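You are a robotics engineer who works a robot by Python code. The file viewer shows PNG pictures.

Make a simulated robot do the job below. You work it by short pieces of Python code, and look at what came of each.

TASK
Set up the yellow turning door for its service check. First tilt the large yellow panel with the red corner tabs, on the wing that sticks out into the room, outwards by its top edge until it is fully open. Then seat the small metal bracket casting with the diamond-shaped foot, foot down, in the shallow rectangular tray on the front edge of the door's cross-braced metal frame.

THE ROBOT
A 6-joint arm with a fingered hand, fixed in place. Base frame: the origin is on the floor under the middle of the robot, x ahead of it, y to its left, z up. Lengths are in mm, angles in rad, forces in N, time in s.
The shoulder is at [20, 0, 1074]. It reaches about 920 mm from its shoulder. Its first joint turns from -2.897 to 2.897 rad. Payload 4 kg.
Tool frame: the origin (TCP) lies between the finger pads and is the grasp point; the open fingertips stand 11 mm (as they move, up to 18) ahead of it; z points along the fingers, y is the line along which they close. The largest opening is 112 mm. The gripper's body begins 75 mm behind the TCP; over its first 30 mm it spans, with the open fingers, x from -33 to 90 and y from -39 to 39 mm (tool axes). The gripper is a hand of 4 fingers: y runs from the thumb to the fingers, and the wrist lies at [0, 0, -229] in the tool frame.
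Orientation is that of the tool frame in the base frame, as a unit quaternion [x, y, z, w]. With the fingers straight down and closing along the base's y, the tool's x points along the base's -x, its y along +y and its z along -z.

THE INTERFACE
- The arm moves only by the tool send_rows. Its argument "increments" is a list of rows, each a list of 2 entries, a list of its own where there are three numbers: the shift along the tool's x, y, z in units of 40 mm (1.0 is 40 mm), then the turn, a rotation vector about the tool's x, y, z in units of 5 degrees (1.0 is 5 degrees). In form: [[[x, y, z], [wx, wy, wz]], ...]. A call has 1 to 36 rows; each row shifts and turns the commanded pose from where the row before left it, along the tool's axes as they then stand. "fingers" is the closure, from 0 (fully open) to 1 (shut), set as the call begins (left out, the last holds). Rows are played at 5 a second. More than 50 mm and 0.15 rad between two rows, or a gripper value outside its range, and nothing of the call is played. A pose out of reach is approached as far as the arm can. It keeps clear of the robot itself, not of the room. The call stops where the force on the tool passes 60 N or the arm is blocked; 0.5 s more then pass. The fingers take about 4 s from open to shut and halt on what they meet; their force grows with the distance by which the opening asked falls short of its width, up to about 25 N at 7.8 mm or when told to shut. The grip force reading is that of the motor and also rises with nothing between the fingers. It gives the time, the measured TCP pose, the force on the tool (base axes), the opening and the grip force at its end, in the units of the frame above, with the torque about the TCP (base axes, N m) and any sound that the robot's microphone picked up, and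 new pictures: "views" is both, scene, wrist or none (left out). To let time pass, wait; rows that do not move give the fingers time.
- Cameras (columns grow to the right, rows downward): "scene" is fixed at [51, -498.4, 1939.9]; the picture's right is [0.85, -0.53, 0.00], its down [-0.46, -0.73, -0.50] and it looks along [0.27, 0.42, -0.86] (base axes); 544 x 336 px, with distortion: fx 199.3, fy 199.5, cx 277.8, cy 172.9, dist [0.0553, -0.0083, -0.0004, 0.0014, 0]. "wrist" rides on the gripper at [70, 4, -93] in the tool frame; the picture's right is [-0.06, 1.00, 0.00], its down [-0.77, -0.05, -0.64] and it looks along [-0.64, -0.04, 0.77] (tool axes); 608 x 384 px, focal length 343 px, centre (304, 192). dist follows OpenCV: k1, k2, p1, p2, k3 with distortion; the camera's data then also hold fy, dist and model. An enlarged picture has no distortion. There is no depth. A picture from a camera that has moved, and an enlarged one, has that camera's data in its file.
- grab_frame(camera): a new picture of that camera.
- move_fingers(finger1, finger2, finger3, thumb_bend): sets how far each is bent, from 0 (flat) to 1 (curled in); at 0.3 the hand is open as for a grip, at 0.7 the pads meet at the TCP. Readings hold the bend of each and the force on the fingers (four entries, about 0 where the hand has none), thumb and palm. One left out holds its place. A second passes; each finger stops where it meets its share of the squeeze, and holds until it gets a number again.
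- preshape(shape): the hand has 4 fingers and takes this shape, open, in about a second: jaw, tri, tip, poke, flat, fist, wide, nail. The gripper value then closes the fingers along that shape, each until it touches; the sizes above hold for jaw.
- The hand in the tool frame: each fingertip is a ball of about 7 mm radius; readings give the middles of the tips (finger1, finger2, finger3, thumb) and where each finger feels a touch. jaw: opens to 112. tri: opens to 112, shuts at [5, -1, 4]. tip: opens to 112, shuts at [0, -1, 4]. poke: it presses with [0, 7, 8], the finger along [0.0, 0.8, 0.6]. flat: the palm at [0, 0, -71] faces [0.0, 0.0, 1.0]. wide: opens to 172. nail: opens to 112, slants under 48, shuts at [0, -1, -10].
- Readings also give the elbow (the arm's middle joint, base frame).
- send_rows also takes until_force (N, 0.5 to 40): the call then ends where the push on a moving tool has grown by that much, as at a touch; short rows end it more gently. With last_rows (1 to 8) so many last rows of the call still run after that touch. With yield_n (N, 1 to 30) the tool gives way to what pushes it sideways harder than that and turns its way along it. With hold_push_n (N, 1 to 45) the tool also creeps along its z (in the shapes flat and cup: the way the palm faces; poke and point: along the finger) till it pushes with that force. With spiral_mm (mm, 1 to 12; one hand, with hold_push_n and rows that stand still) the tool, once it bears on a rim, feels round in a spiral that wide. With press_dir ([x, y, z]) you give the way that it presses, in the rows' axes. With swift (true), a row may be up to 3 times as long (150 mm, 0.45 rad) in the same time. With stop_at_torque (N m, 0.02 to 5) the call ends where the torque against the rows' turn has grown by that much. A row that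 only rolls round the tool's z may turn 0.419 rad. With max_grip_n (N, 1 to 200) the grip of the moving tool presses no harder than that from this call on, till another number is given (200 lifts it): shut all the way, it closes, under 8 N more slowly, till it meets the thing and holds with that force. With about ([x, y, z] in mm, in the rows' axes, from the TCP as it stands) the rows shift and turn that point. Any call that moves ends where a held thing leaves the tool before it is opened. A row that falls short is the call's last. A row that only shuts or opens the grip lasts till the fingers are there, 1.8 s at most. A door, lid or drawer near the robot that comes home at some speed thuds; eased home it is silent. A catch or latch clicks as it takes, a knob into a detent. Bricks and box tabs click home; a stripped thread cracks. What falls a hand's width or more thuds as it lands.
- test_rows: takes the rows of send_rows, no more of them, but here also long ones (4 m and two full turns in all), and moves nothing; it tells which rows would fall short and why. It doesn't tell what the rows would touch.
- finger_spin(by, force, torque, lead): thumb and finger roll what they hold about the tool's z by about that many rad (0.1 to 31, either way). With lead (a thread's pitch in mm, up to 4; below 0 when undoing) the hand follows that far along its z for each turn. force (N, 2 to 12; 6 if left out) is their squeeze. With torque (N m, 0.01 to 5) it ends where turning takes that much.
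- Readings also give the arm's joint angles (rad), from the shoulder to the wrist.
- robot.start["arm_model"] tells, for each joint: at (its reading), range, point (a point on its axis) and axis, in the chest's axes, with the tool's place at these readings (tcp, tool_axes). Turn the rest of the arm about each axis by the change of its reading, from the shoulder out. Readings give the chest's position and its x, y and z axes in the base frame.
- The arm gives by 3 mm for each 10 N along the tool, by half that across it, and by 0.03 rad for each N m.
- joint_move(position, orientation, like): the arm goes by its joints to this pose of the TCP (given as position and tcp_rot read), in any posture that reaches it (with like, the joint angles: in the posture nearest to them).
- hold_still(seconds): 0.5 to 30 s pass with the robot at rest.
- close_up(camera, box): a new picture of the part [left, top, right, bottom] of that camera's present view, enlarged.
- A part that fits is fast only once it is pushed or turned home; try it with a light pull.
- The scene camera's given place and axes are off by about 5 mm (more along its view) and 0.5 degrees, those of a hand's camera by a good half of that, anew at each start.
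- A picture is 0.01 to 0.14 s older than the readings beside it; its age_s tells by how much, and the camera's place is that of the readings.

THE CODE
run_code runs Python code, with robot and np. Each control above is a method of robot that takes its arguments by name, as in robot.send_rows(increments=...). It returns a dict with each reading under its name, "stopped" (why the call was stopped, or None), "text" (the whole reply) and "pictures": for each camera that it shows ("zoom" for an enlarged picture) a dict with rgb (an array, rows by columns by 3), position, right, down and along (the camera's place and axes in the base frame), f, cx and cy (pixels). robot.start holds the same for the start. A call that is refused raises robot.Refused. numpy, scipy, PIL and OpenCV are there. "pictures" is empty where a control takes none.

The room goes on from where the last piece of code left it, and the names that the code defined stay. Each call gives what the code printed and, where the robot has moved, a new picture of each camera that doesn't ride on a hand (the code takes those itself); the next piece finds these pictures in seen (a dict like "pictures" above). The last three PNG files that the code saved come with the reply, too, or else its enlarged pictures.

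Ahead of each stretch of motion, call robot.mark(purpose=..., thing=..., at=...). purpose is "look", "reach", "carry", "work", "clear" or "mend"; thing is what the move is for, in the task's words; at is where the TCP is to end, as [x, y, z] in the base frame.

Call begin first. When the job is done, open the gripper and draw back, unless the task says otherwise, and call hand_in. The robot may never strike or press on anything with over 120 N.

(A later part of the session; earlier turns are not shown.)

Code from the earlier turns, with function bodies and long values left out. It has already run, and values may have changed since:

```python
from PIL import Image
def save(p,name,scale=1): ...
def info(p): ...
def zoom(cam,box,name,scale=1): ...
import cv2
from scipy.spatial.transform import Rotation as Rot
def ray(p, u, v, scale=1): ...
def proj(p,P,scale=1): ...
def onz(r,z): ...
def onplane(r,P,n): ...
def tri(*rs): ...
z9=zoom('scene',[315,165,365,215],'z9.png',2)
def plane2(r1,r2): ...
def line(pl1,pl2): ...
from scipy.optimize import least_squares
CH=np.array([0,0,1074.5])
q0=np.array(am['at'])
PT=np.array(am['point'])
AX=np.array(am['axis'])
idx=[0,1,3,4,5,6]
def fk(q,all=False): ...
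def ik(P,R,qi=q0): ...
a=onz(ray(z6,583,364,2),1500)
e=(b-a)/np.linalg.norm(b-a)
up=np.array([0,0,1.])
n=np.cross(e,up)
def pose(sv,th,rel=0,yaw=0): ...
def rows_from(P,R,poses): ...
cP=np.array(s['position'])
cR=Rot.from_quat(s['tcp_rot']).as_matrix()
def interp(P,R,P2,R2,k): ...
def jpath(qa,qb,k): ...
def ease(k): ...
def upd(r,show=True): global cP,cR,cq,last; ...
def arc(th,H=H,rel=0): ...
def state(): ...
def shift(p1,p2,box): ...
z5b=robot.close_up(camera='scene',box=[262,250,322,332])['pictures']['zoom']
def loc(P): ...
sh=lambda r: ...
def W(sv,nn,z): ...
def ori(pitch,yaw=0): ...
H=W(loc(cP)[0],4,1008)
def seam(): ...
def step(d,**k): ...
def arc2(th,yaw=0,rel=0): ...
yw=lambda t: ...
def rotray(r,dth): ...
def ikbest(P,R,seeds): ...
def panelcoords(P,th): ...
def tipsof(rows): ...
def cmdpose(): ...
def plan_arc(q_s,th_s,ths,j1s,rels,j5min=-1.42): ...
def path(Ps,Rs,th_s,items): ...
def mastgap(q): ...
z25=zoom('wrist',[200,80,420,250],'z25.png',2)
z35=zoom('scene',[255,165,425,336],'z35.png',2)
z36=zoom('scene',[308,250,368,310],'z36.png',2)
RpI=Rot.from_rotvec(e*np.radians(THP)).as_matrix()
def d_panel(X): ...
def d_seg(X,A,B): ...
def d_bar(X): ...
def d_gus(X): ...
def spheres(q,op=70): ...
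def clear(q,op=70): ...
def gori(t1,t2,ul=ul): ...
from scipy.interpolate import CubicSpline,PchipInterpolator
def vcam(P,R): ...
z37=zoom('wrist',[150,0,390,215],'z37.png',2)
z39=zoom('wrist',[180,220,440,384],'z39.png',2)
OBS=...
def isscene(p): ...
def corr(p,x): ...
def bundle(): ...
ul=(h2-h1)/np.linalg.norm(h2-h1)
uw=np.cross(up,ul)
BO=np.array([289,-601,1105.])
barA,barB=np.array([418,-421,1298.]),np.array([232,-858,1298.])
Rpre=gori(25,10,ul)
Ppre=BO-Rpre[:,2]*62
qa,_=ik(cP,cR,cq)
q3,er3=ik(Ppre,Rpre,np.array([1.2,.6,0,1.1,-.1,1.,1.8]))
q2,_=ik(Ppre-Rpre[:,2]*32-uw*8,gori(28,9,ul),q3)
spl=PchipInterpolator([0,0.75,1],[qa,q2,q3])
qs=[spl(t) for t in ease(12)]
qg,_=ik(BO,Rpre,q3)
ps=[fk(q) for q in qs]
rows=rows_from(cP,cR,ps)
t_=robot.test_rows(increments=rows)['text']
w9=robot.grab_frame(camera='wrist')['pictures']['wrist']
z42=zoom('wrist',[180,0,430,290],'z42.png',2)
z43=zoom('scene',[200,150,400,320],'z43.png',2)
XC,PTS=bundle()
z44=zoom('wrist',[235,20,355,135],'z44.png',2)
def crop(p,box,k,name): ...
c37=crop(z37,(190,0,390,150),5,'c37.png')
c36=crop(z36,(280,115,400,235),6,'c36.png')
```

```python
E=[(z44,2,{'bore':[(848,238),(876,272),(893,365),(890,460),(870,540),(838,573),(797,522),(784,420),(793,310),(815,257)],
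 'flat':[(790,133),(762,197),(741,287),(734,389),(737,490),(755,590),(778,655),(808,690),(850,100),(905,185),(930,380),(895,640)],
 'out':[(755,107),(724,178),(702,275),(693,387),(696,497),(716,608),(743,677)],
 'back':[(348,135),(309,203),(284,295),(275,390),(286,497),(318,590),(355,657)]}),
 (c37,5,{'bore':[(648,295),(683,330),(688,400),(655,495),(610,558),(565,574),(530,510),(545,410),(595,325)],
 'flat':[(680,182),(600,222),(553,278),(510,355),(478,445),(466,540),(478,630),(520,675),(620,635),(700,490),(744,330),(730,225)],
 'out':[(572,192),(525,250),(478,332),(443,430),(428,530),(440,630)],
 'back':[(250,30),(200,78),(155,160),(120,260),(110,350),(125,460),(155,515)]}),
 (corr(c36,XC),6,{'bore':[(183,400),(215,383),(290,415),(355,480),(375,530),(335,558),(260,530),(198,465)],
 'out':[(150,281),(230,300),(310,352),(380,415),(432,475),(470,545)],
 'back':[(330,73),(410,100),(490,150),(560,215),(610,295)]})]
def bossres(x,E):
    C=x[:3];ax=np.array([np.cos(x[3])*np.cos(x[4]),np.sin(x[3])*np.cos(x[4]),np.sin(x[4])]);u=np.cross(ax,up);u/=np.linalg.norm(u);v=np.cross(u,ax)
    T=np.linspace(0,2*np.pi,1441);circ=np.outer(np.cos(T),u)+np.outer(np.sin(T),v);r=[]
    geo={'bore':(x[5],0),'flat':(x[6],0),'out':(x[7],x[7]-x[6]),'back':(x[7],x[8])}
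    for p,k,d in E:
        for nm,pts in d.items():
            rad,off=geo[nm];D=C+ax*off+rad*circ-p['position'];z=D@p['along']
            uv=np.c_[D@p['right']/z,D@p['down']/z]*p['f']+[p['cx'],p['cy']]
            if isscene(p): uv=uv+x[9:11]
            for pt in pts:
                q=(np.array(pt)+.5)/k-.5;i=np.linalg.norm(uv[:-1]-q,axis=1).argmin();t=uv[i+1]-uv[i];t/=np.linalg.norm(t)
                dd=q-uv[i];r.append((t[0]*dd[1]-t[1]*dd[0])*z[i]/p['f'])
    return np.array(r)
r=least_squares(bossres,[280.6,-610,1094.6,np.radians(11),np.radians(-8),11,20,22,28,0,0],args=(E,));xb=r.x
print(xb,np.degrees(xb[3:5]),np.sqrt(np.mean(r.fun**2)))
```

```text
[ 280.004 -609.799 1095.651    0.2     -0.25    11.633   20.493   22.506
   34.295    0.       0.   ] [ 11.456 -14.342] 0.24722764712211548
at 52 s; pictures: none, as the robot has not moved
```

```python
def frames(q):
    R=np.eye(3);t=np.zeros(3);F=[]
    for i in idx:
        Ri=Rot.from_rotvec(AX[i]/np.linalg.norm(AX[i])*(q[i]-q0[i])).as_matrix()
        t=t+R@(PT[i]-Ri@PT[i]);R=R@Ri;F.append((R.copy(),t+CH))
    return F
def cyl(c,ax,r,h0,h1):
    ax=ax/np.linalg.norm(ax);u=np.cross(ax,[.3,.5,.8]);u/=np.linalg.norm(u);v=np.cross(ax,u)
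    return np.array([c+ax*h+r*(np.cos(t)*u+np.sin(t)*v) for h in np.linspace(h0,h1,4) for t in np.linspace(0,6.283,24,endpoint=False)])
def box(A,B,wv,hw,hh):
    d=(B-A)/np.linalg.norm(B-A);hv=np.cross(d,wv)
    return np.array([A+(B-A)*t+wv*hw*i+hv*hh*j for t in np.linspace(0,1,14) for i,j in((1,1),(1,-1),(-1,1),(-1,-1),(1,0),(-1,0))])
fd=np.cross(AX[4],AX[3])
PARTS={'upper':(1,box(PT[1],PT[3],AX[1],36,36)),'elbow':(1,cyl(PT[3],AX[3],50,-50,50)),
'fore':(2,box(PT[4]-fd*205,PT[4],AX[3],34,34)),'j5':(2,cyl(PT[4],AX[4],37,-42,42)),'j6':(3,cyl(PT[5],AX[5],37,-42,42)),
'j7':(4,cyl(PT[5],AX[6],42,30,110))}
def armpts(q):
    F=frames(q);o={k:X@F[i][0].T+F[i][1] for k,(i,X) in PARTS.items()};P,R=fk(q)
    o['cam']=np.array([[x,y,z] for x in(62,94) for y in(-9,17) for z in(-85,-120)])@R.T+P
    o['palm']=np.array([[x,y,z] for x in(-33,33) for y in(-39,39) for z in(-75,-116)])@R.T+P
    return o
im=cv2.resize(np.asarray(z43['rgb']).astype(np.uint8),None,fx=2,fy=2,interpolation=cv2.INTER_CUBIC);pc=corr(z43,XC)
for k,X in armpts(cq).items():
    for P in X: cv2.circle(im,tuple(int(v) for v in proj(pc,P,2)),1,(255,0,0),-1)
Rp=RpI.T
for sv_ in (8,100,200):
  for nn,zz in((-6,1501),(13,1501),(-6,1488)):
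    cv2.circle(im,tuple(int(v) for v in proj(pc,H+Rp@(W(sv_,nn,zz)-H),2)),2,(0,0,255),-1)
pz=corr(z9,XC);g1=onz(ray(pz,105,640,2),1194);g2=onz(ray(pz,468,561,2),1194);gd=np.array([np.cos(np.radians(-23.7)),np.sin(np.radians(-23.7)),0]);gn=np.cross(up,gd)
print(g1,g2,[onplane(ray(pz,*uv,2),g2,gn).round() for uv in [(622,371),(772,353)]],[onplane(ray(pz,*uv,2),g2-gn*36,gn).round() for uv in [(770,497),(738,528),(853,486)]])
Lb=line(plane2(ray(z25,622,365,2),ray(z25,672,410,2)),plane2(ray(corr(z35,XC),620,150,2),ray(corr(z35,XC),800,660,2)));print(Lb[1],onplane(Lb,[0,-600,0],np.array([0,1,0])))
for P in (barA,(barA+barB)/2): cv2.circle(im,tuple(int(v) for v in proj(pc,P,2)),3,(0,0,255),-1)
Image.fromarray(im).save('ov.png')
```

```text
[ 281.499 -336.011 1194.   ] [ 387.195 -372.426 1194.   ] [array([ 394., -376., 1324.]), array([ 431., -392., 1323.])] [array([ 406., -420., 1318.]), array([ 405., -419., 1298.]), array([ 426., -429., 1318.])]
[ 0.426  0.904 -0.035] [ 325.96  -600.    1319.363]
at 52 s; pictures: ov.png
```

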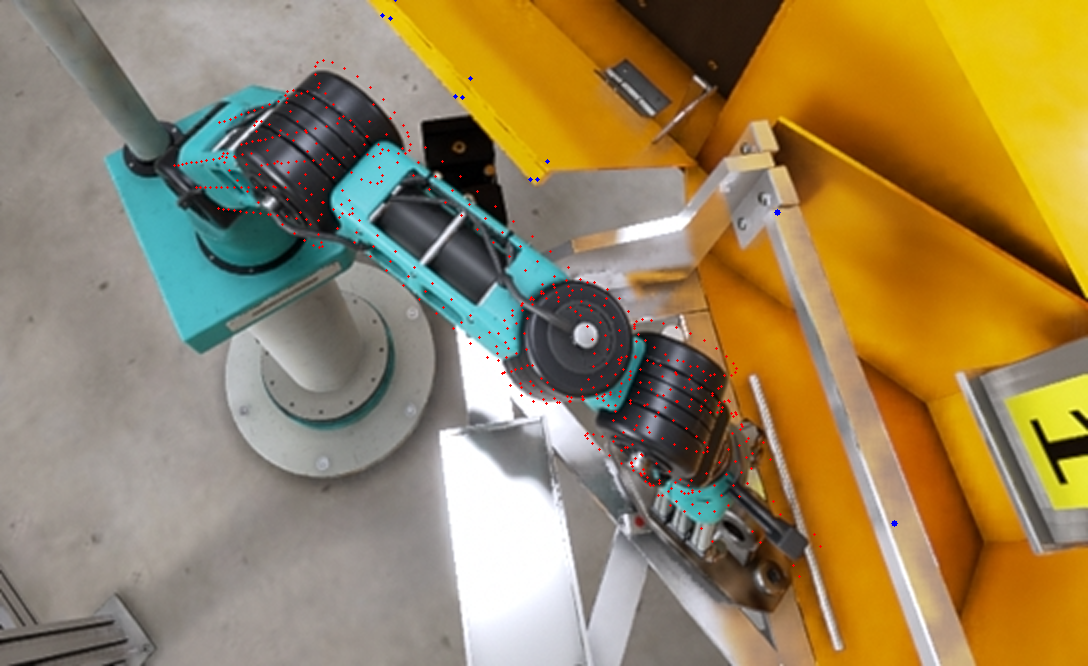

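```python
bd=np.array([-0.402,-0.916,0]);barA=np.array([416,-424,1308.]);barB=barA+bd*480
def d_panel(X):
    V=(X-H)@RpI.T+H; L=np.c_[(V-a)@e,(V-a)@n,V[:,2]]
    return np.linalg.norm(np.maximum(0,np.maximum([5,-7,1005]-L,L-[712,13,1501])),axis=1)
def clear2(q):
    A=armpts(q);o=[]
    for f in(d_panel,d_bar,d_gus):
        d={k:f(X).min() for k,X in A.items()};k=min(d,key=d.get);o.append((round(d[k]),k))
    return o
axb=np.array([np.cos(xb[3])*np.cos(xb[4]),np.sin(xb[3])*np.cos(xb[4]),np.sin(xb[4])]);BO=xb[:3]+axb*18.15
ul=np.cross(axb,up);ul/=np.linalg.norm(ul);uw=np.cross(up,ul);print(BO,ul)
print('now',clear2(cq))
for t1 in (12,15,20,25,35,45):
    for t2 in (-6,-3,0,3):
        q,err=ikbest(BO,gori(t1,t2,ul),[cq]);q2,err2=ikbest(BO+up*25,gori(t1,t2,ul),[cq])
        print(t1,t2,q.round(2),round(err,1),clear2(q),round(err2,1),clear2(q2)[:2])
```

```text
[ 297.238 -606.306 1091.155] [ 0.199 -0.98   0.   ]
now [(46, 'fore'), (41, 'cam'), (159, 'palm')]
12 -6 [1.01 0.93 0.   0.65 0.73 1.32 1.21] 7.8 [(3, 'fore'), (-9, 'j6'), (69, 'elbow')] 16.4 [(0, 'fore'), (-2, 'j6')]
12 -3 [1.04 0.92 0.   0.65 0.57 1.35 1.34] 0.0 [(10, 'fore'), (-13, 'j6'), (71, 'elbow')] 8.2 [(2, 'fore'), (-1, 'j6')]
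12 0 [1.1  0.86 0.   0.79 0.2  1.29 1.64] 0.0 [(18, 'fore'), (-5, 'j6'), (99, 'elbow')] 0.0 [(13, 'fore'), (1, 'j6')]
12 3 [ 1.15  0.84  0.    0.83 -0.01  1.26  1.81] 0.0 [(29, 'fore'), (4, 'j6'), (110, 'elbow')] 0.0 [(28, 'fore'), (11, 'j6')]
15 -6 [1.01 0.9  0.   0.73 0.65 1.25 1.31] 0.0 [(0, 'fore'), (-11, 'j6'), (73, 'fore')] 7.4 [(0, 'fore'), (-4, 'j6')]
15 -3 [1.05 0.84 0.   0.85 0.37 1.2  1.53] 0.0 [(1, 'fore'), (-9, 'j6'), (97, 'j5')] 0.0 [(0, 'fore'), (-3, 'j6')]
15 0 [1.1  0.81 0.   0.9  0.18 1.18 1.67] 0.0 [(10, 'fore'), (0, 'j6'), (117, 'elbow')] 0.0 [(6, 'fore'), (6, 'j6')]
15 3 [1.14 0.79 0.   0.93 0.02 1.15 1.78] 0.0 [(20, 'fore'), (10, 'j6'), (126, 'elbow')] 0.0 [(17, 'fore'), (15, 'j6')]
20 -6 [1.02 0.79 0.   0.97 0.45 1.05 1.52] 0.0 [(0, 'fore'), (-8, 'j6'), (76, 'j5')] 0.0 [(0, 'fore'), (-4, 'j6')]
20 -3 [1.05 0.76 0.   1.02 0.31 1.03 1.61] 0.0 [(0, 'fore'), (1, 'j6'), (94, 'j5')] 0.0 [(0, 'fore'), (5, 'j6')]
20 0 [1.09 0.74 0.   1.05 0.18 1.   1.69] 0.0 [(2, 'fore'), (11, 'j6'), (112, 'j5')] 0.0 [(0, 'fore'), (14, 'j6')]
20 3 [1.12 0.73 0.   1.08 0.06 0.98 1.75] 0.0 [(13, 'fore'), (21, 'j6'), (128, 'fore')] 0.0 [(12, 'fore'), (23, 'j6')]
25 -6 [1.01 0.72 0.   1.12 0.4  0.88 1.59] 0.0 [(0, 'elbow'), (2, 'j6'), (74, 'j5')] 0.0 [(0, 'elbow'), (4, 'j6')]
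25 -3 [1.05 0.7  0.   1.16 0.29 0.86 1.65] 0.0 [(0, 'fore'), (12, 'j6'), (91, 'j5')] 0.0 [(0, 'elbow'), (13, 'j6')]
25 0 [1.08 0.69 0.   1.18 0.18 0.84 1.7 ] 0.0 [(0, 'fore'), (22, 'j6'), (108, 'j5')] 0.0 [(3, 'fore'), (23, 'j6')]
25 3 [1.11 0.67 0.   1.21 0.08 0.82 1.74] 0.0 [(9, 'fore'), (32, 'j6'), (117, 'j5')] 0.0 [(12, 'fore'), (31, 'cam')]
35 -6 [0.99 0.64 0.   1.35 0.38 0.57 1.68] 0.0 [(0, 'elbow'), (26, 'j6'), (69, 'j5')] 0.0 [(0, 'elbow'), (21, 'j6')]
35 -3 [1.02 0.62 0.   1.38 0.29 0.55 1.71] 0.0 [(0, 'elbow'), (36, 'j6'), (82, 'j5')] 0.0 [(0, 'elbow'), (30, 'cam')]
35 0 [1.06 0.61 0.   1.4  0.21 0.53 1.72] 0.0 [(0, 'fore'), (45, 'j6'), (88, 'j5')] 0.0 [(0, 'fore'), (32, 'cam')]
35 3 [1.09 0.6  0.   1.42 0.13 0.52 1.74] 0.0 [(3, 'fore'), (55, 'j6'), (93, 'j5')] 0.0 [(8, 'fore'), (35, 'cam')]
45 -6 [0.97 0.59 0.   1.54 0.4  0.28 1.76] 0.0 [(0, 'elbow'), (54, 'j6'), (50, 'j5')] 0.0 [(0, 'elbow'), (36, 'cam')]
45 -3 [1.   0.57 0.   1.56 0.32 0.26 1.76] 0.0 [(0, 'elbow'), (60, 'cam'), (55, 'j5')] 0.0 [(0, 'elbow'), (39, 'cam')]
45 0 [1.03 0.56 0.   1.58 0.24 0.24 1.76] 0.0 [(0, 'fore'), (62, 'cam'), (60, 'j5')] 0.0 [(0, 'fore'), (42, 'cam')]
45 3 [1.07 0.55 0.   1.6  0.17 0.22 1.75] 0.0 [(0, 'fore'), (65, 'cam'), (67, 'j5')] 0.0 [(0, 'fore'), (46, 'cam')]
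at 52 s; pictures: none, as the robot has not moved
```

```python
zg=gori(20,5,ul)[:,2];xg=np.cross(axb,zg);xg*=np.sign(xg@ul)/np.linalg.norm(xg);Rg2=np.c_[xg,np.cross(zg,xg),zg]
Pg2=BO-zg*2.2-Rg2[:,1]*(-0.7)
print(Pg2,Rg2.T@axb)
L0=Rg2.T@(cP-Pg2);print(L0);rv=Rot.from_matrix(cR.T@Rg2).as_rotvec()
ps=[];q=cq
for t in ease(10):
    u=min(1,t/0.55);u=u*u*(3-2*u)
    P=Pg2+Rg2@np.array([L0[0]*(1-u),L0[1]*(1-u),L0[2]*(1-t)]);R=cR@Rot.from_rotvec(rv*t).as_matrix();ps.append((P,R));q,err=ik(P,R,q)
    print(P.round(),(R.T@(BO-P)).round(1),q.round(2),round(err,1),clear2(q))
rows=rows_from(cP,cR,ps);t_=robot.test_rows(increments=rows)['text'];print(t_);assert t_.startswith('every')
robot.mark(purpose='reach',thing='small metal bracket casting',at=Pg2.round().tolist())
upd(robot.send_rows(increments=rows,until_force=5))
print(cR.T@(BO-cP))
w10=robot.grab_frame(camera='wrist')['pictures']['wrist']; save(w10,'w10.png',2); print(info(w10))
def drawboss(p,k,C,ax,name):
    im=cv2.resize(np.asarray(p['rgb']).astype(np.uint8),None,fx=k,fy=k,interpolation=cv2.INTER_CUBIC)
    u=np.cross(ax,up);u/=np.linalg.norm(u);v=np.cross(u,ax)
    for rad,off in((11.6,-18.15),(20.5,-18.15),(22.5,-16.15),(22.5,16.15),(11.6,18.15)):
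        for t in np.linspace(0,6.283,40): cv2.circle(im,tuple(int(x) for x in proj(p,C+ax*off+rad*(np.cos(t)*u+np.sin(t)*v),k)),1,(255,0,0),-1)
    Image.fromarray(im).save(name)
drawboss(w10,2,BO,axb,'w10.png')
z45=zoom('scene',[200,150,400,320],'z45.png',2)
```

```text
[ 296.237 -605.826 1093.179] [ 0.    -0.949  0.316]
[ -9.264   9.867 -74.722]
[ 274. -578. 1156.] [ 2.1 -5.2 74.5] [ 1.21  0.53  0.    1.26 -0.16  0.89  1.84] 0.0 [(45, 'fore'), (42, 'cam'), (160, 'palm')]
[ 277. -581. 1150.] [ 2.  -4.7 66.9] [ 1.2   0.55  0.    1.24 -0.14  0.9   1.82] 0.0 [(42, 'fore'), (38, 'cam'), (158, 'j6')]
[ 281. -586. 1143.] [ 0.8 -2.7 57.7] [ 1.19  0.58  0.    1.21 -0.13  0.91  1.81] 0.0 [(38, 'fore'), (32, 'cam'), (154, 'j6')]
[ 287. -590. 1136.] [-0.7 -0.5 48.5] [ 1.18  0.61  0.    1.18 -0.11  0.93  1.8 ] 0.0 [(34, 'fore'), (28, 'cam'), (151, 'j6')]
[ 290. -594. 1128.] [-1.6  0.7 39.5] [ 1.17  0.63  0.    1.16 -0.09  0.94  1.78] 0.0 [(33, 'elbow'), (28, 'cam'), (148, 'j6')]
[ 292. -597. 1120.] [-1.1  0.3 30.7] [ 1.17  0.65  0.    1.14 -0.07  0.95  1.76] 0.0 [(31, 'elbow'), (32, 'cam'), (147, 'j6')]
[ 293. -600. 1112.] [-0.5 -0.2 21.9] [ 1.16  0.67  0.    1.13 -0.06  0.96  1.75] 0.0 [(28, 'fore'), (38, 'cam'), (144, 'j5')]
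[ 295. -602. 1103.] [-0.2 -0.5 13. ] [ 1.16  0.69  0.    1.11 -0.04  0.96  1.73] 0.0 [(24, 'fore'), (35, 'j6'), (140, 'j5')]
[ 296. -605. 1096.] [-0.  -0.7  5.7] [ 1.15  0.71  0.    1.1  -0.02  0.97  1.71] 0.0 [(21, 'fore'), (31, 'j6'), (137, 'j5')]
[ 296. -606. 1093.] [-0.  -0.7  2.2] [ 1.15  0.72  0.    1.09 -0.02  0.97  1.7 ] 0.0 [(21, 'fore'), (28, 'j6'), (134, 'fore')]
every row is in reach
fingertips at the last pose, as now bent (base frame): [[265.0, -636.0, 1096.0], [259.0, -619.0, 1088.0], [255.0, -602.0, 1082.0], [332.0, -595.0, 1094.0]]
clock: 56.0
position: [294.7, -606.3, 1094.5]
tcp_rot: [0.794, -0.581, 0.159, 0.084]
wrist_force: [0.5, -0.6, 0.1]
moment: [-0.04, 0.01, 0.02]
width: 62.2
grip_force: 0.0
shape: jaw
bend: [0.48, 0.48, 0.48, 0.48]
finger forces: [0.1, 0.0, 0.0, 0.0, 0.0, 0.0]
fingertips: [[19.1, 36.8, 4.5], [0.1, 38.1, 5.3], [-18.3, 36.4, 4.8], [0.5, -39.0, 3.3]]
joint angles: [1.152, 0.716, 0.0, 1.093, -0.021, 0.972, 1.705]
elbow: [131.5, -258.7, 1345.5]
joints allow a turn about the tool's z of: [1.222, -4.712]
chest position: [0.5, -0.2, 1074.6]
chest axes: [[1.0, 0.0, 0.0], [0.0, 1.0, 0.0], [0.0, 0.0, 1.0]]
[-0.468 -2.235  3.524]
{'position': array([ 296.7, -641.4, 1205.7]), 'right': array([-0.965, -0.25 , -0.075]), 'down': array([-0.261,  0.906,  0.334]), 'along': array([-0.016,  0.342, -0.94 ]), 'f': 343.2, 'cx': 304.0, 'cy': 192.0, 'age_s': 0.129}
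z45.png (333, 544, 3) {'position': array([  51. , -498.4, 1939.9]), 'right': array([ 0.847, -0.532,  0.   ]), 'down': array([-0.46 , -0.733, -0.502]), 'along': array([ 0.267,  0.425, -0.865]), 'f': 399.6, 'cx': 229.4, 'cy': 45.7, 'age_s': 0.105}
at 56 s; pictures: scene, w10.png, z45.png
```

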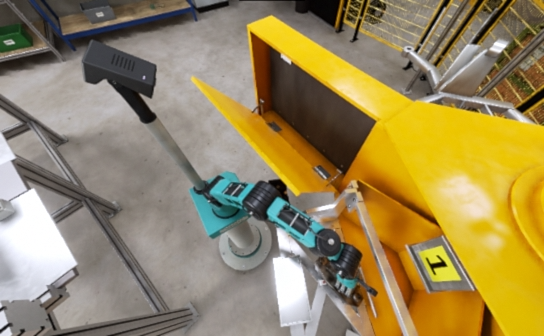

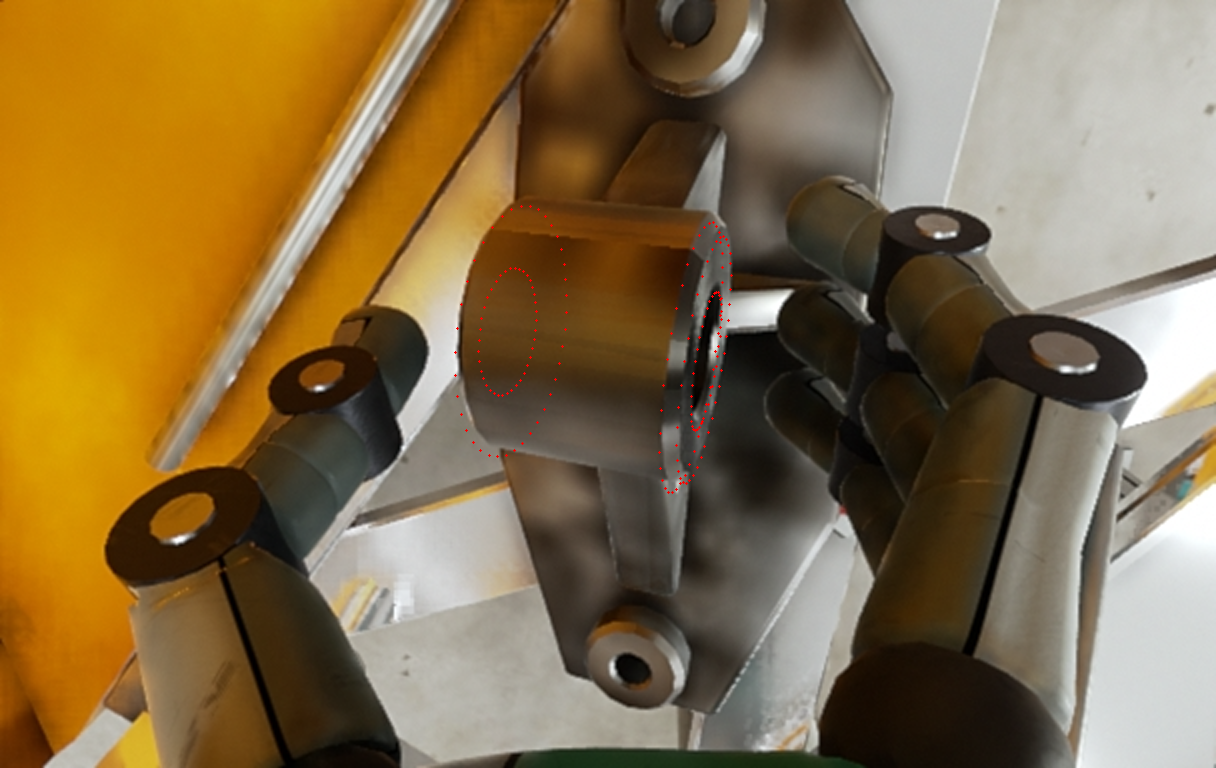

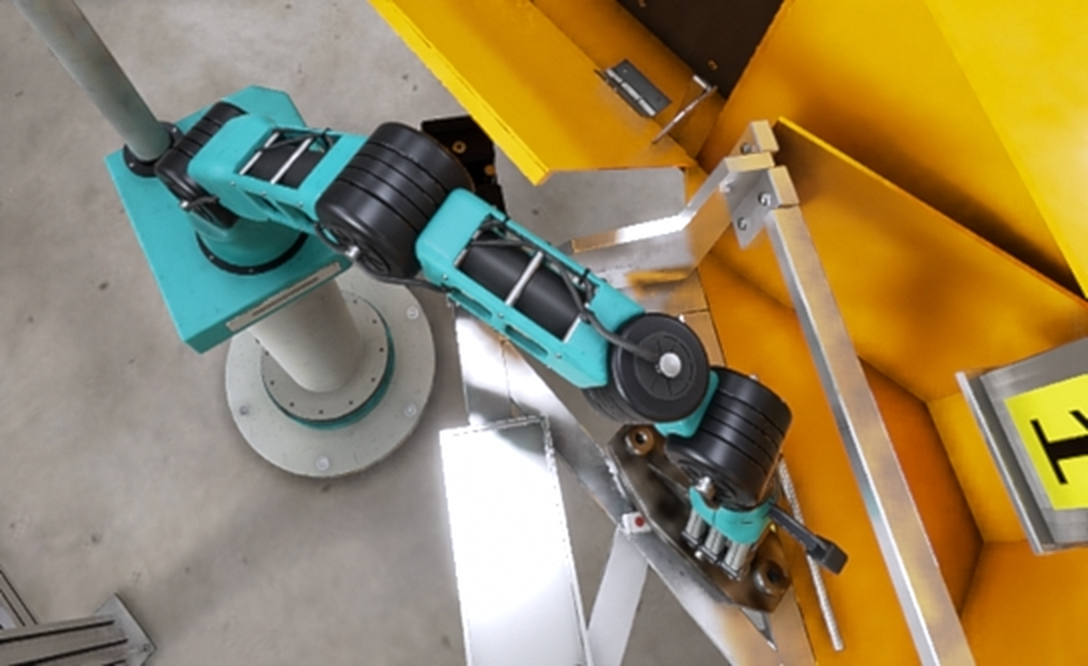

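```python
Z=[[0,0,0],[0,0,0]]
upd(robot.send_rows(increments=[[[0.5/40,-1.2/40,1.8/40],[0,0,0]]]+[Z]*7,fingers=1.0))
w11=robot.grab_frame(camera='wrist')['pictures']['wrist'];drawboss(w11,2,BO,axb,'w11.png')
z46=zoom('wrist',[200,70,420,260],'z46.png',2)
z47=zoom('scene',[308,250,368,310],'z47.png',2)
```

```text
clock: 58.3
position: [294.9, -607.2, 1093.7]
tcp_rot: [0.794, -0.582, 0.154, 0.086]
wrist_force: [-1.6, -2.4, 0.1]
mean force: [-0.57, -0.47, 0.19]
moment: [-0.15, 0.39, -0.05]
width: 31.7
grip_force: 25.3
shape: jaw
bend: [0.57, 0.59, 0.57, 0.61]
finger forces: [7.5, 10.4, 8.8, 0.1, 21.4, 0.0]
fingertips: [[18.8, 25.1, 4.3], [0.2, 22.6, 2.4], [-19.0, 25.9, 3.7], [0.1, -18.2, 0.9]]
touch: [[20.1, 20.0, 5.1], [-2.5, 22.3, 9.7], [-19.2, 21.1, 4.8], [0.9, -17.0, -8.0]]
joint angles: [1.147, 0.724, 0.0, 1.079, 0.0, 0.984, 1.693]
elbow: [137.5, -258.8, 1343.7]
joints allow a turn about the tool's z of: [1.222, -4.712]
chest position: [0.5, -0.3, 1074.6]
chest axes: [[1.0, 0.0, 0.0], [0.0, 1.0, 0.0001], [0.0, -0.0001, 1.0]]
z46.png (384, 608, 3) {'position': array([ 298. , -641.6, 1204.5]), 'right': array([-0.967, -0.247, -0.064]), 'down': array([-0.254,  0.906,  0.34 ]), 'along': array([-0.026,  0.345, -0.938]), 'f': 693.6, 'cx': 291.9, 'cy': 246.6, 'age_s': 0.123}
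z47.png (333, 544, 3) {'position': array([  51. , -498.4, 1939.9]), 'right': array([ 0.847, -0.532,  0.   ]), 'down': array([-0.46 , -0.733, -0.502]), 'along': array([ 0.267,  0.425, -0.865]), 'f': 1140.4, 'cx': -65.2, 'cy': -432.8, 'age_s': 0.132}
at 58 s; pictures: scene, w11.png, z46.png, z47.png
```

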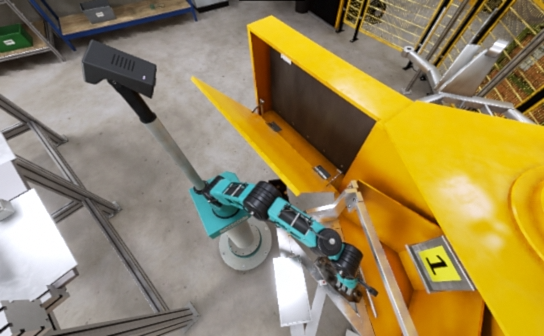

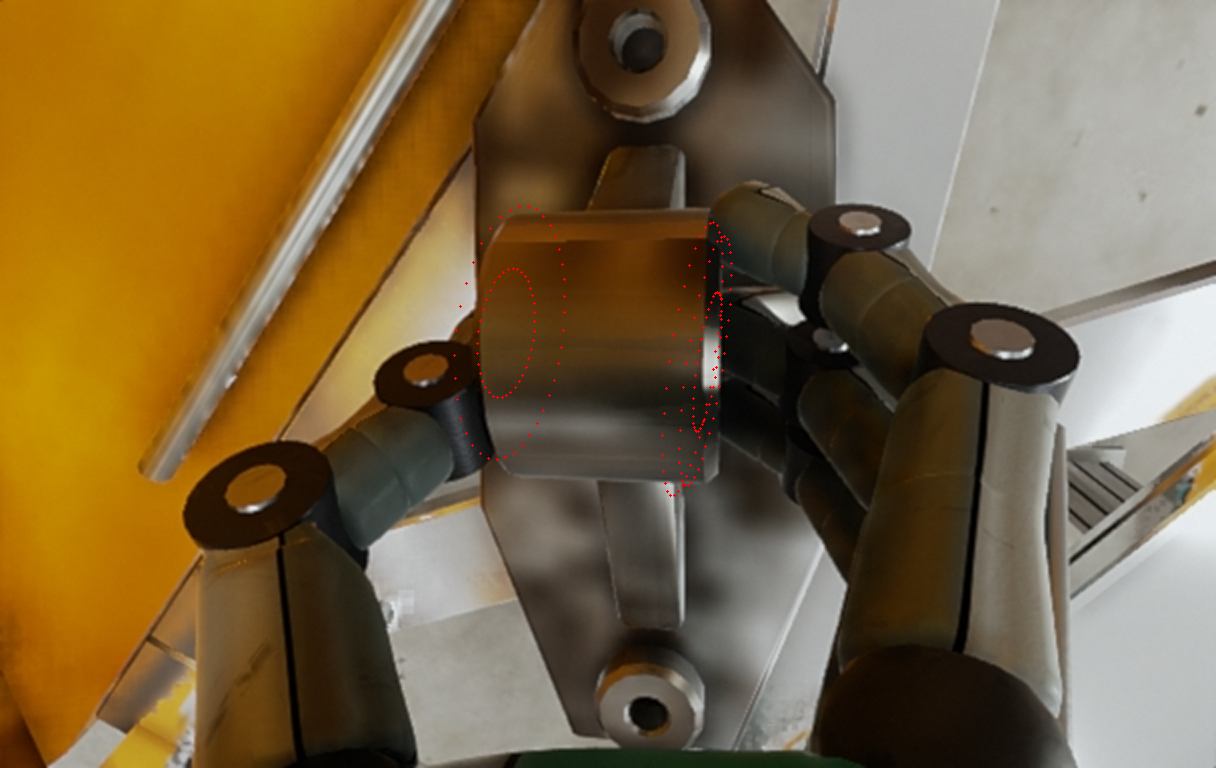

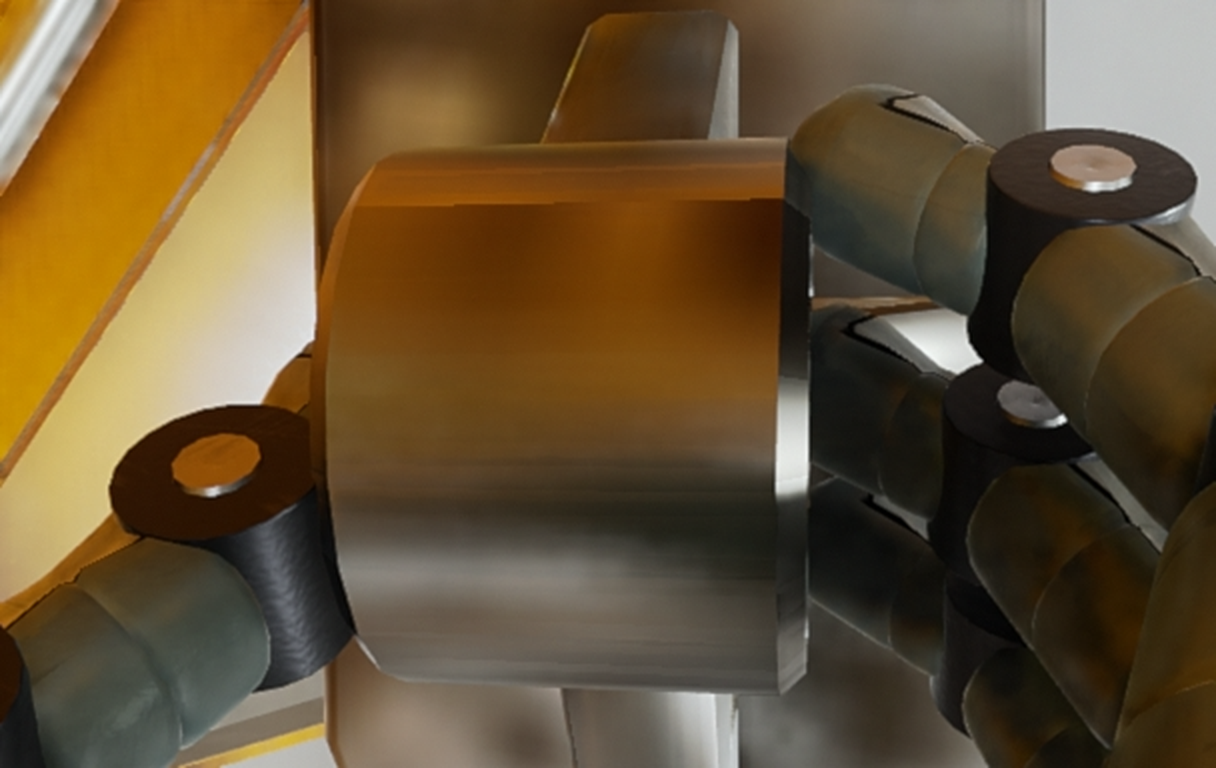

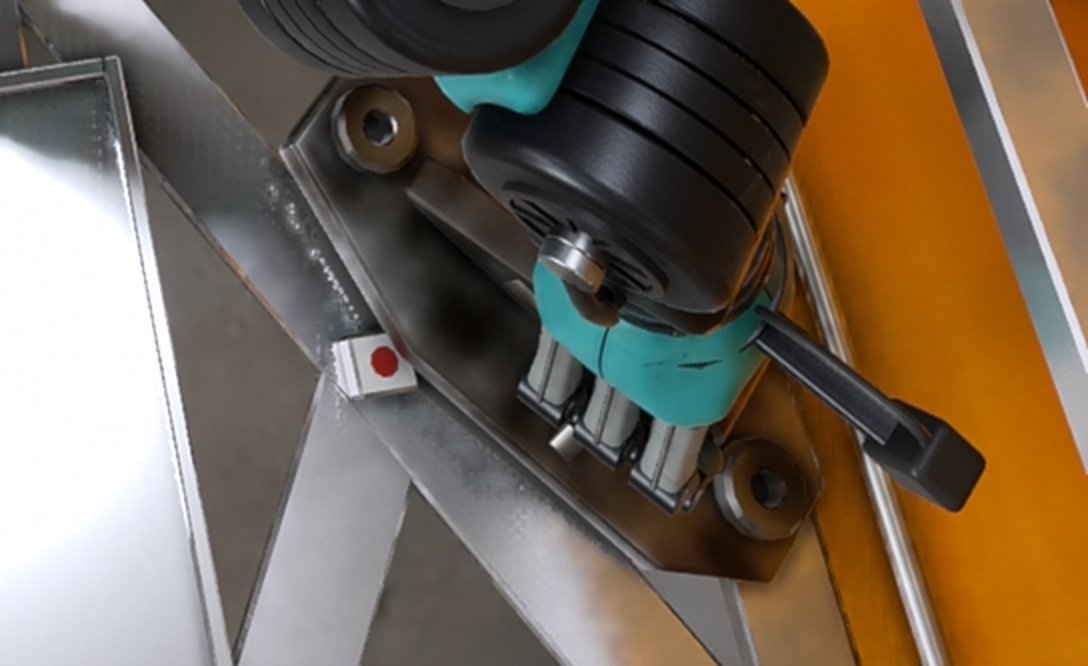

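```python
TRC=np.array([103.5,-510.5,1030]);robot.mark(purpose='carry',thing='small metal bracket casting',at=[95,-530,1087])
ps=[];q=cq
for t in ease(8):
    P=cP+up*42*t-uw*16*max(0,(t-0.4)/0.6)**2;R=Rot.from_rotvec(ul*np.radians(4*t)).as_matrix()@cR;ps.append((P,R));q,err=ik(P,R,q)
    print(P.round(),q.round(2),round(err,1),clear2(q))
assert q[0]>cq[0]+0.03
upd(robot.send_rows(increments=rows_from(cP,cR,ps)))
w12=robot.grab_frame(camera='wrist')['pictures']['wrist'];save(w12,'w12.png',2)
z48=zoom('wrist',[200,70,420,260],'z48.png',2)
z49=zoom('scene',[300,245,372,315],'z49.png',2)
```

```text
[ 295. -607. 1097.] [ 1.15  0.72  0.    1.07 -0.01  0.99  1.7 ] 0.0 [(21, 'fore'), (28, 'j6'), (136, 'fore')]
[ 295. -607. 1102.] [ 1.16  0.72  0.    1.06 -0.03  1.    1.71] 0.0 [(23, 'fore'), (30, 'j6'), (140, 'fore')]
[ 295. -607. 1108.] [ 1.16  0.72  0.    1.05 -0.06  1.02  1.73] 0.0 [(26, 'fore'), (33, 'j6'), (145, 'fore')]
[ 294. -607. 1115.] [ 1.17  0.71  0.    1.03 -0.08  1.03  1.75] 0.0 [(29, 'fore'), (35, 'cam'), (149, 'fore')]
[ 292. -608. 1121.] [ 1.18  0.71  0.    1.02 -0.11  1.05  1.77] 0.0 [(34, 'fore'), (29, 'cam'), (155, 'fore')]
[ 288. -609. 1127.] [ 1.2   0.7   0.    1.01 -0.14  1.06  1.79] 0.0 [(38, 'elbow'), (25, 'cam'), (161, 'fore')]
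[ 283. -610. 1133.] [ 1.21  0.7   0.    1.   -0.18  1.07  1.81] 0.0 [(43, 'elbow'), (23, 'cam'), (167, 'elbow')]
[ 279. -610. 1136.] [ 1.22  0.7   0.    0.99 -0.2   1.08  1.82] 0.0 [(46, 'elbow'), (23, 'cam'), (169, 'elbow')]
clock: 60.4
position: [281.8, -610.4, 1134.4]
tcp_rot: [0.787, -0.588, 0.181, 0.058]
wrist_force: [-0.1, 0.8, -9.9]
moment: [-0.18, 0.07, 0.03]
width: 26.0
grip_force: 25.1
shape: jaw
bend: [0.59, 0.66, 0.59, 0.62]
finger forces: [9.6, 3.1, 8.3, 0.0, 21.0, 0.0]
fingertips: [[18.6, 23.6, 3.7], [-0.6, 13.1, 1.8], [-19.0, 23.3, 4.2], [-0.4, -15.7, 1.4]]
touch: [[20.1, 19.0, 4.1], [1.3, 19.0, -8.5], [-19.3, 17.4, 3.3], [0.7, -16.8, -2.0]]
joint angles: [1.225, 0.698, 0.0, 0.997, -0.209, 1.066, 1.829]
elbow: [115.3, -260.0, 1345.5]
joints allow a turn about the tool's z of: [1.047, -4.712]
chest position: [0.6, -0.4, 1074.6]
chest axes: [[1.0, 0.0, -0.0001], [0.0, 1.0, 0.0002], [0.0001, -0.0002, 1.0]]
z48.png (384, 608, 3) {'position': array([ 276.4, -646.1, 1244.4]), 'right': array([-0.959, -0.246, -0.142]), 'down': array([-0.28 ,  0.901,  0.33 ]), 'along': array([ 0.047,  0.357, -0.933]), 'f': 693.6, 'cx': 291.9, 'cy': 246.6, 'age_s': 0.123}
z49.png (333, 544, 3) {'position': array([  51. , -498.4, 1939.9]), 'right': array([ 0.847, -0.532,  0.   ]), 'down': array([-0.46 , -0.733, -0.502]), 'along': array([ 0.267,  0.425, -0.865]), 'f': 978.6, 'cx': -7.8, 'cy': -347.5, 'age_s': 0.132}
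at 60 s; pictures: scene, w12.png, z48.png, z49.png
```

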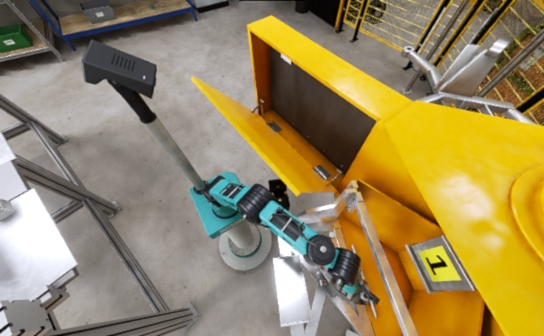

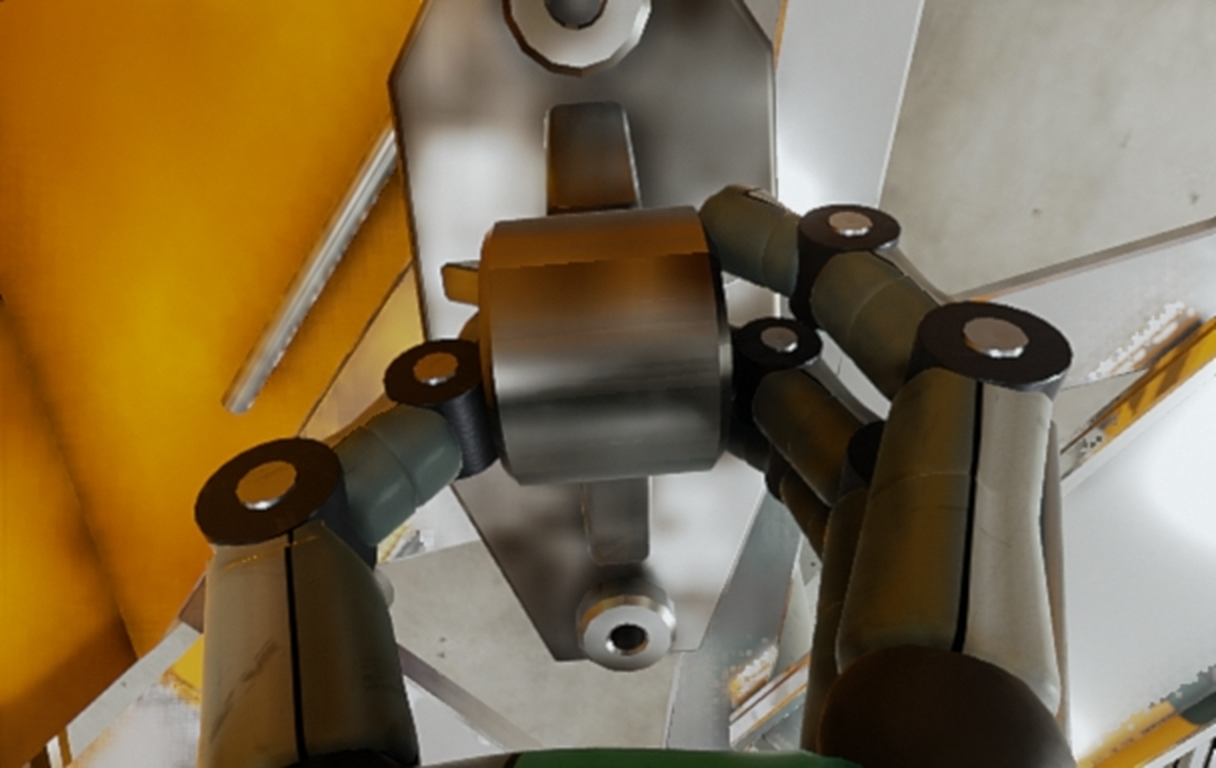

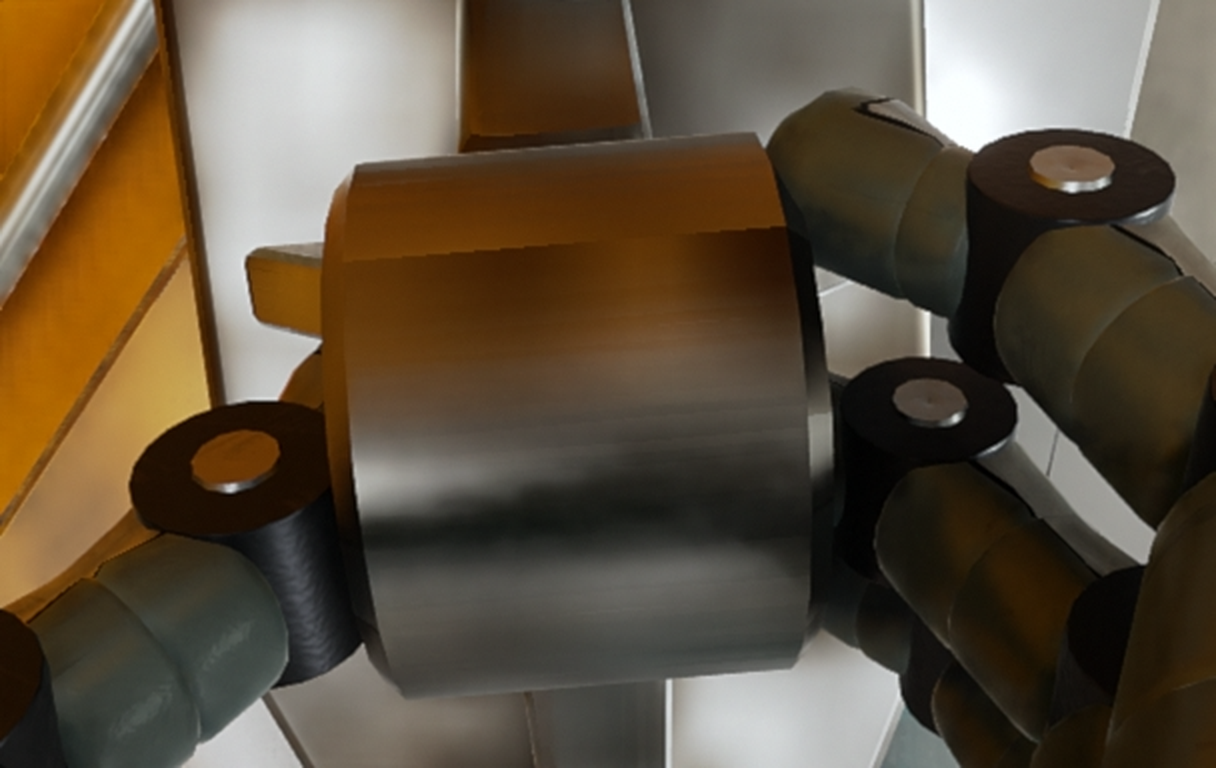

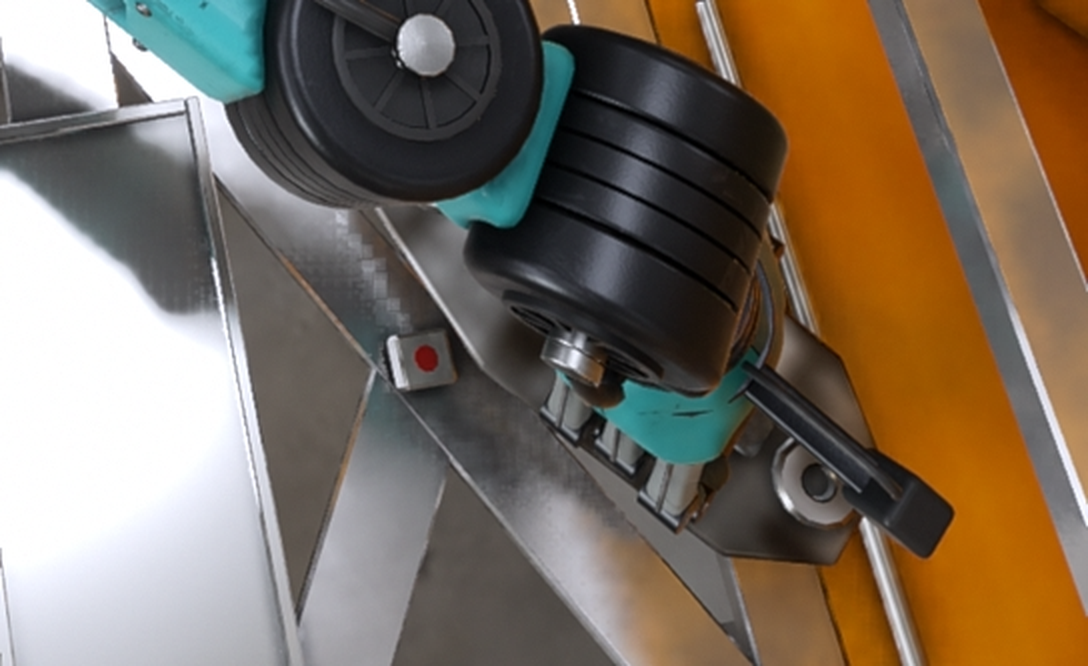

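```python
# model params: Ln,we,Lm,wm,Lf,wf,Le,we2,hf,a1,a2,hh,web near,web far,web half
def mpts(m):
    Ln,we,Lm,wm,Lf,wf,Le,we2,hf,a1,a2,hh=m
    return dict(nl=(-Ln,-we,-hf),nr=(-Ln,we,-hf),ml=(-Lm,-wm,-hf),mr=(-Lm,wm,-hf),fl=(Lf,-wf,-hf),fr=(Lf,wf,-hf),el=(Le,-we2,-hf),er=(Le,we2,-hf),h1=(-a1,0,-hh),h2=(a2,0,-hh),bore=(0,-18.15,0),bc=(0,0,0))
VA=[(z37,dict(nl=(420,741),ml=(652,530),fl=(838,193),el=(828,60),mr=(353,372),h1=(364,616),h2=(718,57),bore=(623,174))),
    (z42,dict(nl=(745,712),nr=(588,679),mr=(518,430),fl=(866,2),h1=(650,651),bore=(673,213))),
    (w10,dict(nl=(712,712),nr=(566,672),fl=(886,93),fr=(521,75),h1=(630,669),h2=(687,15))),
    (corr(z36,XC),dict(nl=(296,141),nr=(373,54),mr=(560,162),fr=(778,398),er=(822,535),el=(768,619),fl=(655,596),ml=(420,355),h1=(388,124),h2=(767,519),bore=(651,386)))]
def vres(V,pose,m,off):
    M=mpts(m);R=Rot.from_rotvec(pose[3:]).as_matrix();r=[]
    for p,d in V:
        for k,uv in d.items():
            P=pose[:3]+R@M[k];dist=(P-p['position'])@p['along']
            r+=list((proj(p,P,2)-uv)/2/p['f']*dist+(off if isscene(p) else 0))
    return r
RA=np.c_[ul,axb,np.cross(ul,axb)]
m0=[125,23,55,44,48,44,78,20,55,105,62,45]
r=least_squares(lambda x:np.r_[vres(VA,x[:6],x[6:18],x[18:20]),x[18:20]/3],np.r_[BO,Rot.from_matrix(RA).as_rotvec(),m0,0,0])
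MM=r.x[6:18];print(r.x[:3],Rot.from_rotvec(r.x[3:6]).as_euler('ZYX',degrees=True),MM.round(1),r.x[18:],np.sqrt(np.mean(r.fun**2)))
def fitpose(V,init):
    r=least_squares(lambda x:np.r_[vres(V,x[:6],MM,x[6:]),x[6:]/2],np.r_[init,0,0]);R=Rot.from_rotvec(r.x[3:6])
    print(r.x[:3],R.as_euler('ZYX',degrees=True),r.x[6:],np.sqrt(np.mean(r.fun**2)));return r.x[:3],R.as_matrix()
VB=[(w12,dict(nr=(556,660),nl=(699,650),fr=(391,80),fl=(770,44),h1=(627,638),h2=(576,-3),bc=(604,345))),
    (corr(z49,XC),dict(ml=(484,367),fl=(724,552),el=(833,562),er=(875,455),fr=(838,358),h2=(819,483)))]
Cb,Rb=fitpose(VB,np.r_[cP,r.x[3:6]])
print(cR.T@(Cb-cP))
```

```text
[ 298.223 -606.519 1089.311] [-78.544   0.855 -13.505] [126.1  23.5  53.5  46.5  46.8  42.   78.6  18.6  55.4 107.4  59.   42.5] [0. 0.] 0.6212875177421041
[ 285.362 -609.387 1129.308] [-71.747  -3.972   9.295] [0. 0.] 1.451261281659776
[-1.842 -3.056  5.188]
at 60 s; pictures: none, as the robot has not moved
```

```python
ZR=1029.5
tray=np.array([onz(ray(corr(z5b,XC),*uv,2),ZR) for uv in [(386,72),(609,38),(709,580),(449,625)]])
TC=tray.mean(0);tl=(tray[3]-tray[0]+tray[2]-tray[1]);tl/=np.linalg.norm(tl);tw=np.cross(up,tl);RT=np.c_[tl,tw,up]
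print(TC,np.degrees(np.arctan2(tl[1],tl[0])),((tray-TC)@RT).round(1))
print([((onz(ray(z39,*uv,2),ZR)-TC)@RT).round(1)[:2] for uv in [(124,302),(775,0),(650,717),(1165,460),(312,733),(163,320),(835,0),(590,718),(1180,420)]])
M=mpts(MM);FB=np.array([[M[k][0],M[k][1],-66.5] for k in('nl','ml','fl','el','er','fr','mr','nr')])
Rrel=Rb.T@cR;Prel=Rb.T@(cP-Cb)
C2=TC+tl*23.75;C2[2]=ZR+66.5+14
rv=Rot.from_matrix(RT@Rb.T).as_rotvec()
ps=[];q=cq
for t in ease(16):
    C=Cb+(C2-Cb)*t;C[2]=Cb[2]+(C2[2]-Cb[2])*t**3+4*np.sin(np.pi*t);R=Rot.from_rotvec(rv*t).as_matrix()@Rb
    ps.append((C+R@Prel,R@Rrel));q,err=ik(*ps[-1],q);print(C.round(),round((FB@R.T+C)[:,2].min()),q.round(2),round(err,1),clear2(q))
rows=rows_from(cP,cR,ps);t_=robot.test_rows(increments=rows)['text'];print(t_)
```

```text
[ 103.347 -511.269 1029.5  ] -113.70084080266089 [[-111.8  -56.6    0. ]
 [-112.2   56.6    0. ]
 [ 111.9   57.4    0. ]
 [ 112.   -57.4    0. ]]
[array([-113.4,   56.1]), array([25.8, 56.8]), array([-53.9, -58.5]), array([ 59.1, -58.1]), array([-113.4,  -33.1]), array([-108.1,   49.9]), array([36.8, 51.8]), array([-64.5, -53.6]), array([ 65.2, -52.4])]
[ 281. -608. 1130.] 1052 [ 1.22  0.69  0.    1.02 -0.19  1.06  1.83] 0.0 [(46, 'elbow'), (26, 'cam'), (172, 'fore')]
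[ 272. -604. 1130.] 1053 [ 1.22  0.67  0.    1.06 -0.15  1.05  1.82] 0.0 [(46, 'elbow'), (34, 'cam'), (174, 'fore')]
[ 260. -599. 1131.] 1055 [ 1.23  0.64  0.    1.1  -0.1   1.04  1.82] 0.0 [(48, 'elbow'), (45, 'cam'), (174, 'j5')]
[ 246. -594. 1132.] 1057 [ 1.23  0.61  0.    1.15 -0.05  1.03  1.82] 0.0 [(49, 'elbow'), (59, 'cam'), (174, 'j5')]
[ 232. -588. 1132.] 1058 [1.23 0.58 0.   1.2  0.01 1.02 1.82] 0.0 [(51, 'fore'), (74, 'cam'), (174, 'j5')]
[ 218. -582. 1132.] 1059 [1.23 0.56 0.   1.24 0.05 1.01 1.82] 0.0 [(51, 'fore'), (89, 'cam'), (174, 'j5')]
[ 204. -577. 1132.] 1060 [1.23 0.54 0.   1.27 0.1  1.01 1.83] 0.0 [(53, 'fore'), (104, 'cam'), (175, 'j5')]
[ 190. -571. 1131.] 1060 [1.24 0.52 0.   1.31 0.15 1.   1.84] 0.0 [(54, 'fore'), (117, 'palm'), (175, 'j5')]
[ 176. -566. 1130.] 1059 [1.24 0.5  0.   1.34 0.19 1.   1.85] 0.0 [(56, 'fore'), (130, 'palm'), (175, 'j5')]
[ 161. -560. 1128.] 1058 [1.25 0.48 0.   1.37 0.23 0.99 1.86] 0.0 [(58, 'fore'), (138, 'j6'), (175, 'j5')]
[ 147. -554. 1125.] 1056 [1.25 0.47 0.   1.41 0.27 0.98 1.87] 0.0 [(60, 'fore'), (147, 'j6'), (175, 'j5')]
[ 133. -549. 1122.] 1054 [1.26 0.46 0.   1.44 0.3  0.97 1.88] 0.0 [(63, 'fore'), (155, 'j6'), (175, 'j5')]
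[ 119. -543. 1118.] 1051 [1.27 0.45 0.   1.47 0.34 0.97 1.9 ] 0.0 [(66, 'fore'), (164, 'j6'), (175, 'j5')]
[ 107. -538. 1115.] 1047 [1.28 0.44 0.   1.49 0.36 0.96 1.92] 0.0 [(69, 'fore'), (172, 'j6'), (175, 'j5')]
[  98. -535. 1112.] 1045 [1.28 0.44 0.   1.51 0.38 0.95 1.93] 0.0 [(72, 'fore'), (177, 'j6'), (175, 'j5')]
[  94. -533. 1110.] 1044 [1.29 0.44 0.   1.52 0.39 0.95 1.93] 0.0 [(73, 'fore'), (180, 'j6'), (175, 'j5')]
every row is in reach
fingertips at the last pose, as now bent (base frame): [[60.0, -541.0, 1120.0], [77.0, -528.0, 1116.0], [75.0, -508.0, 1109.0], [103.0, -540.0, 1114.0]]
at 60 s; pictures: scene
```

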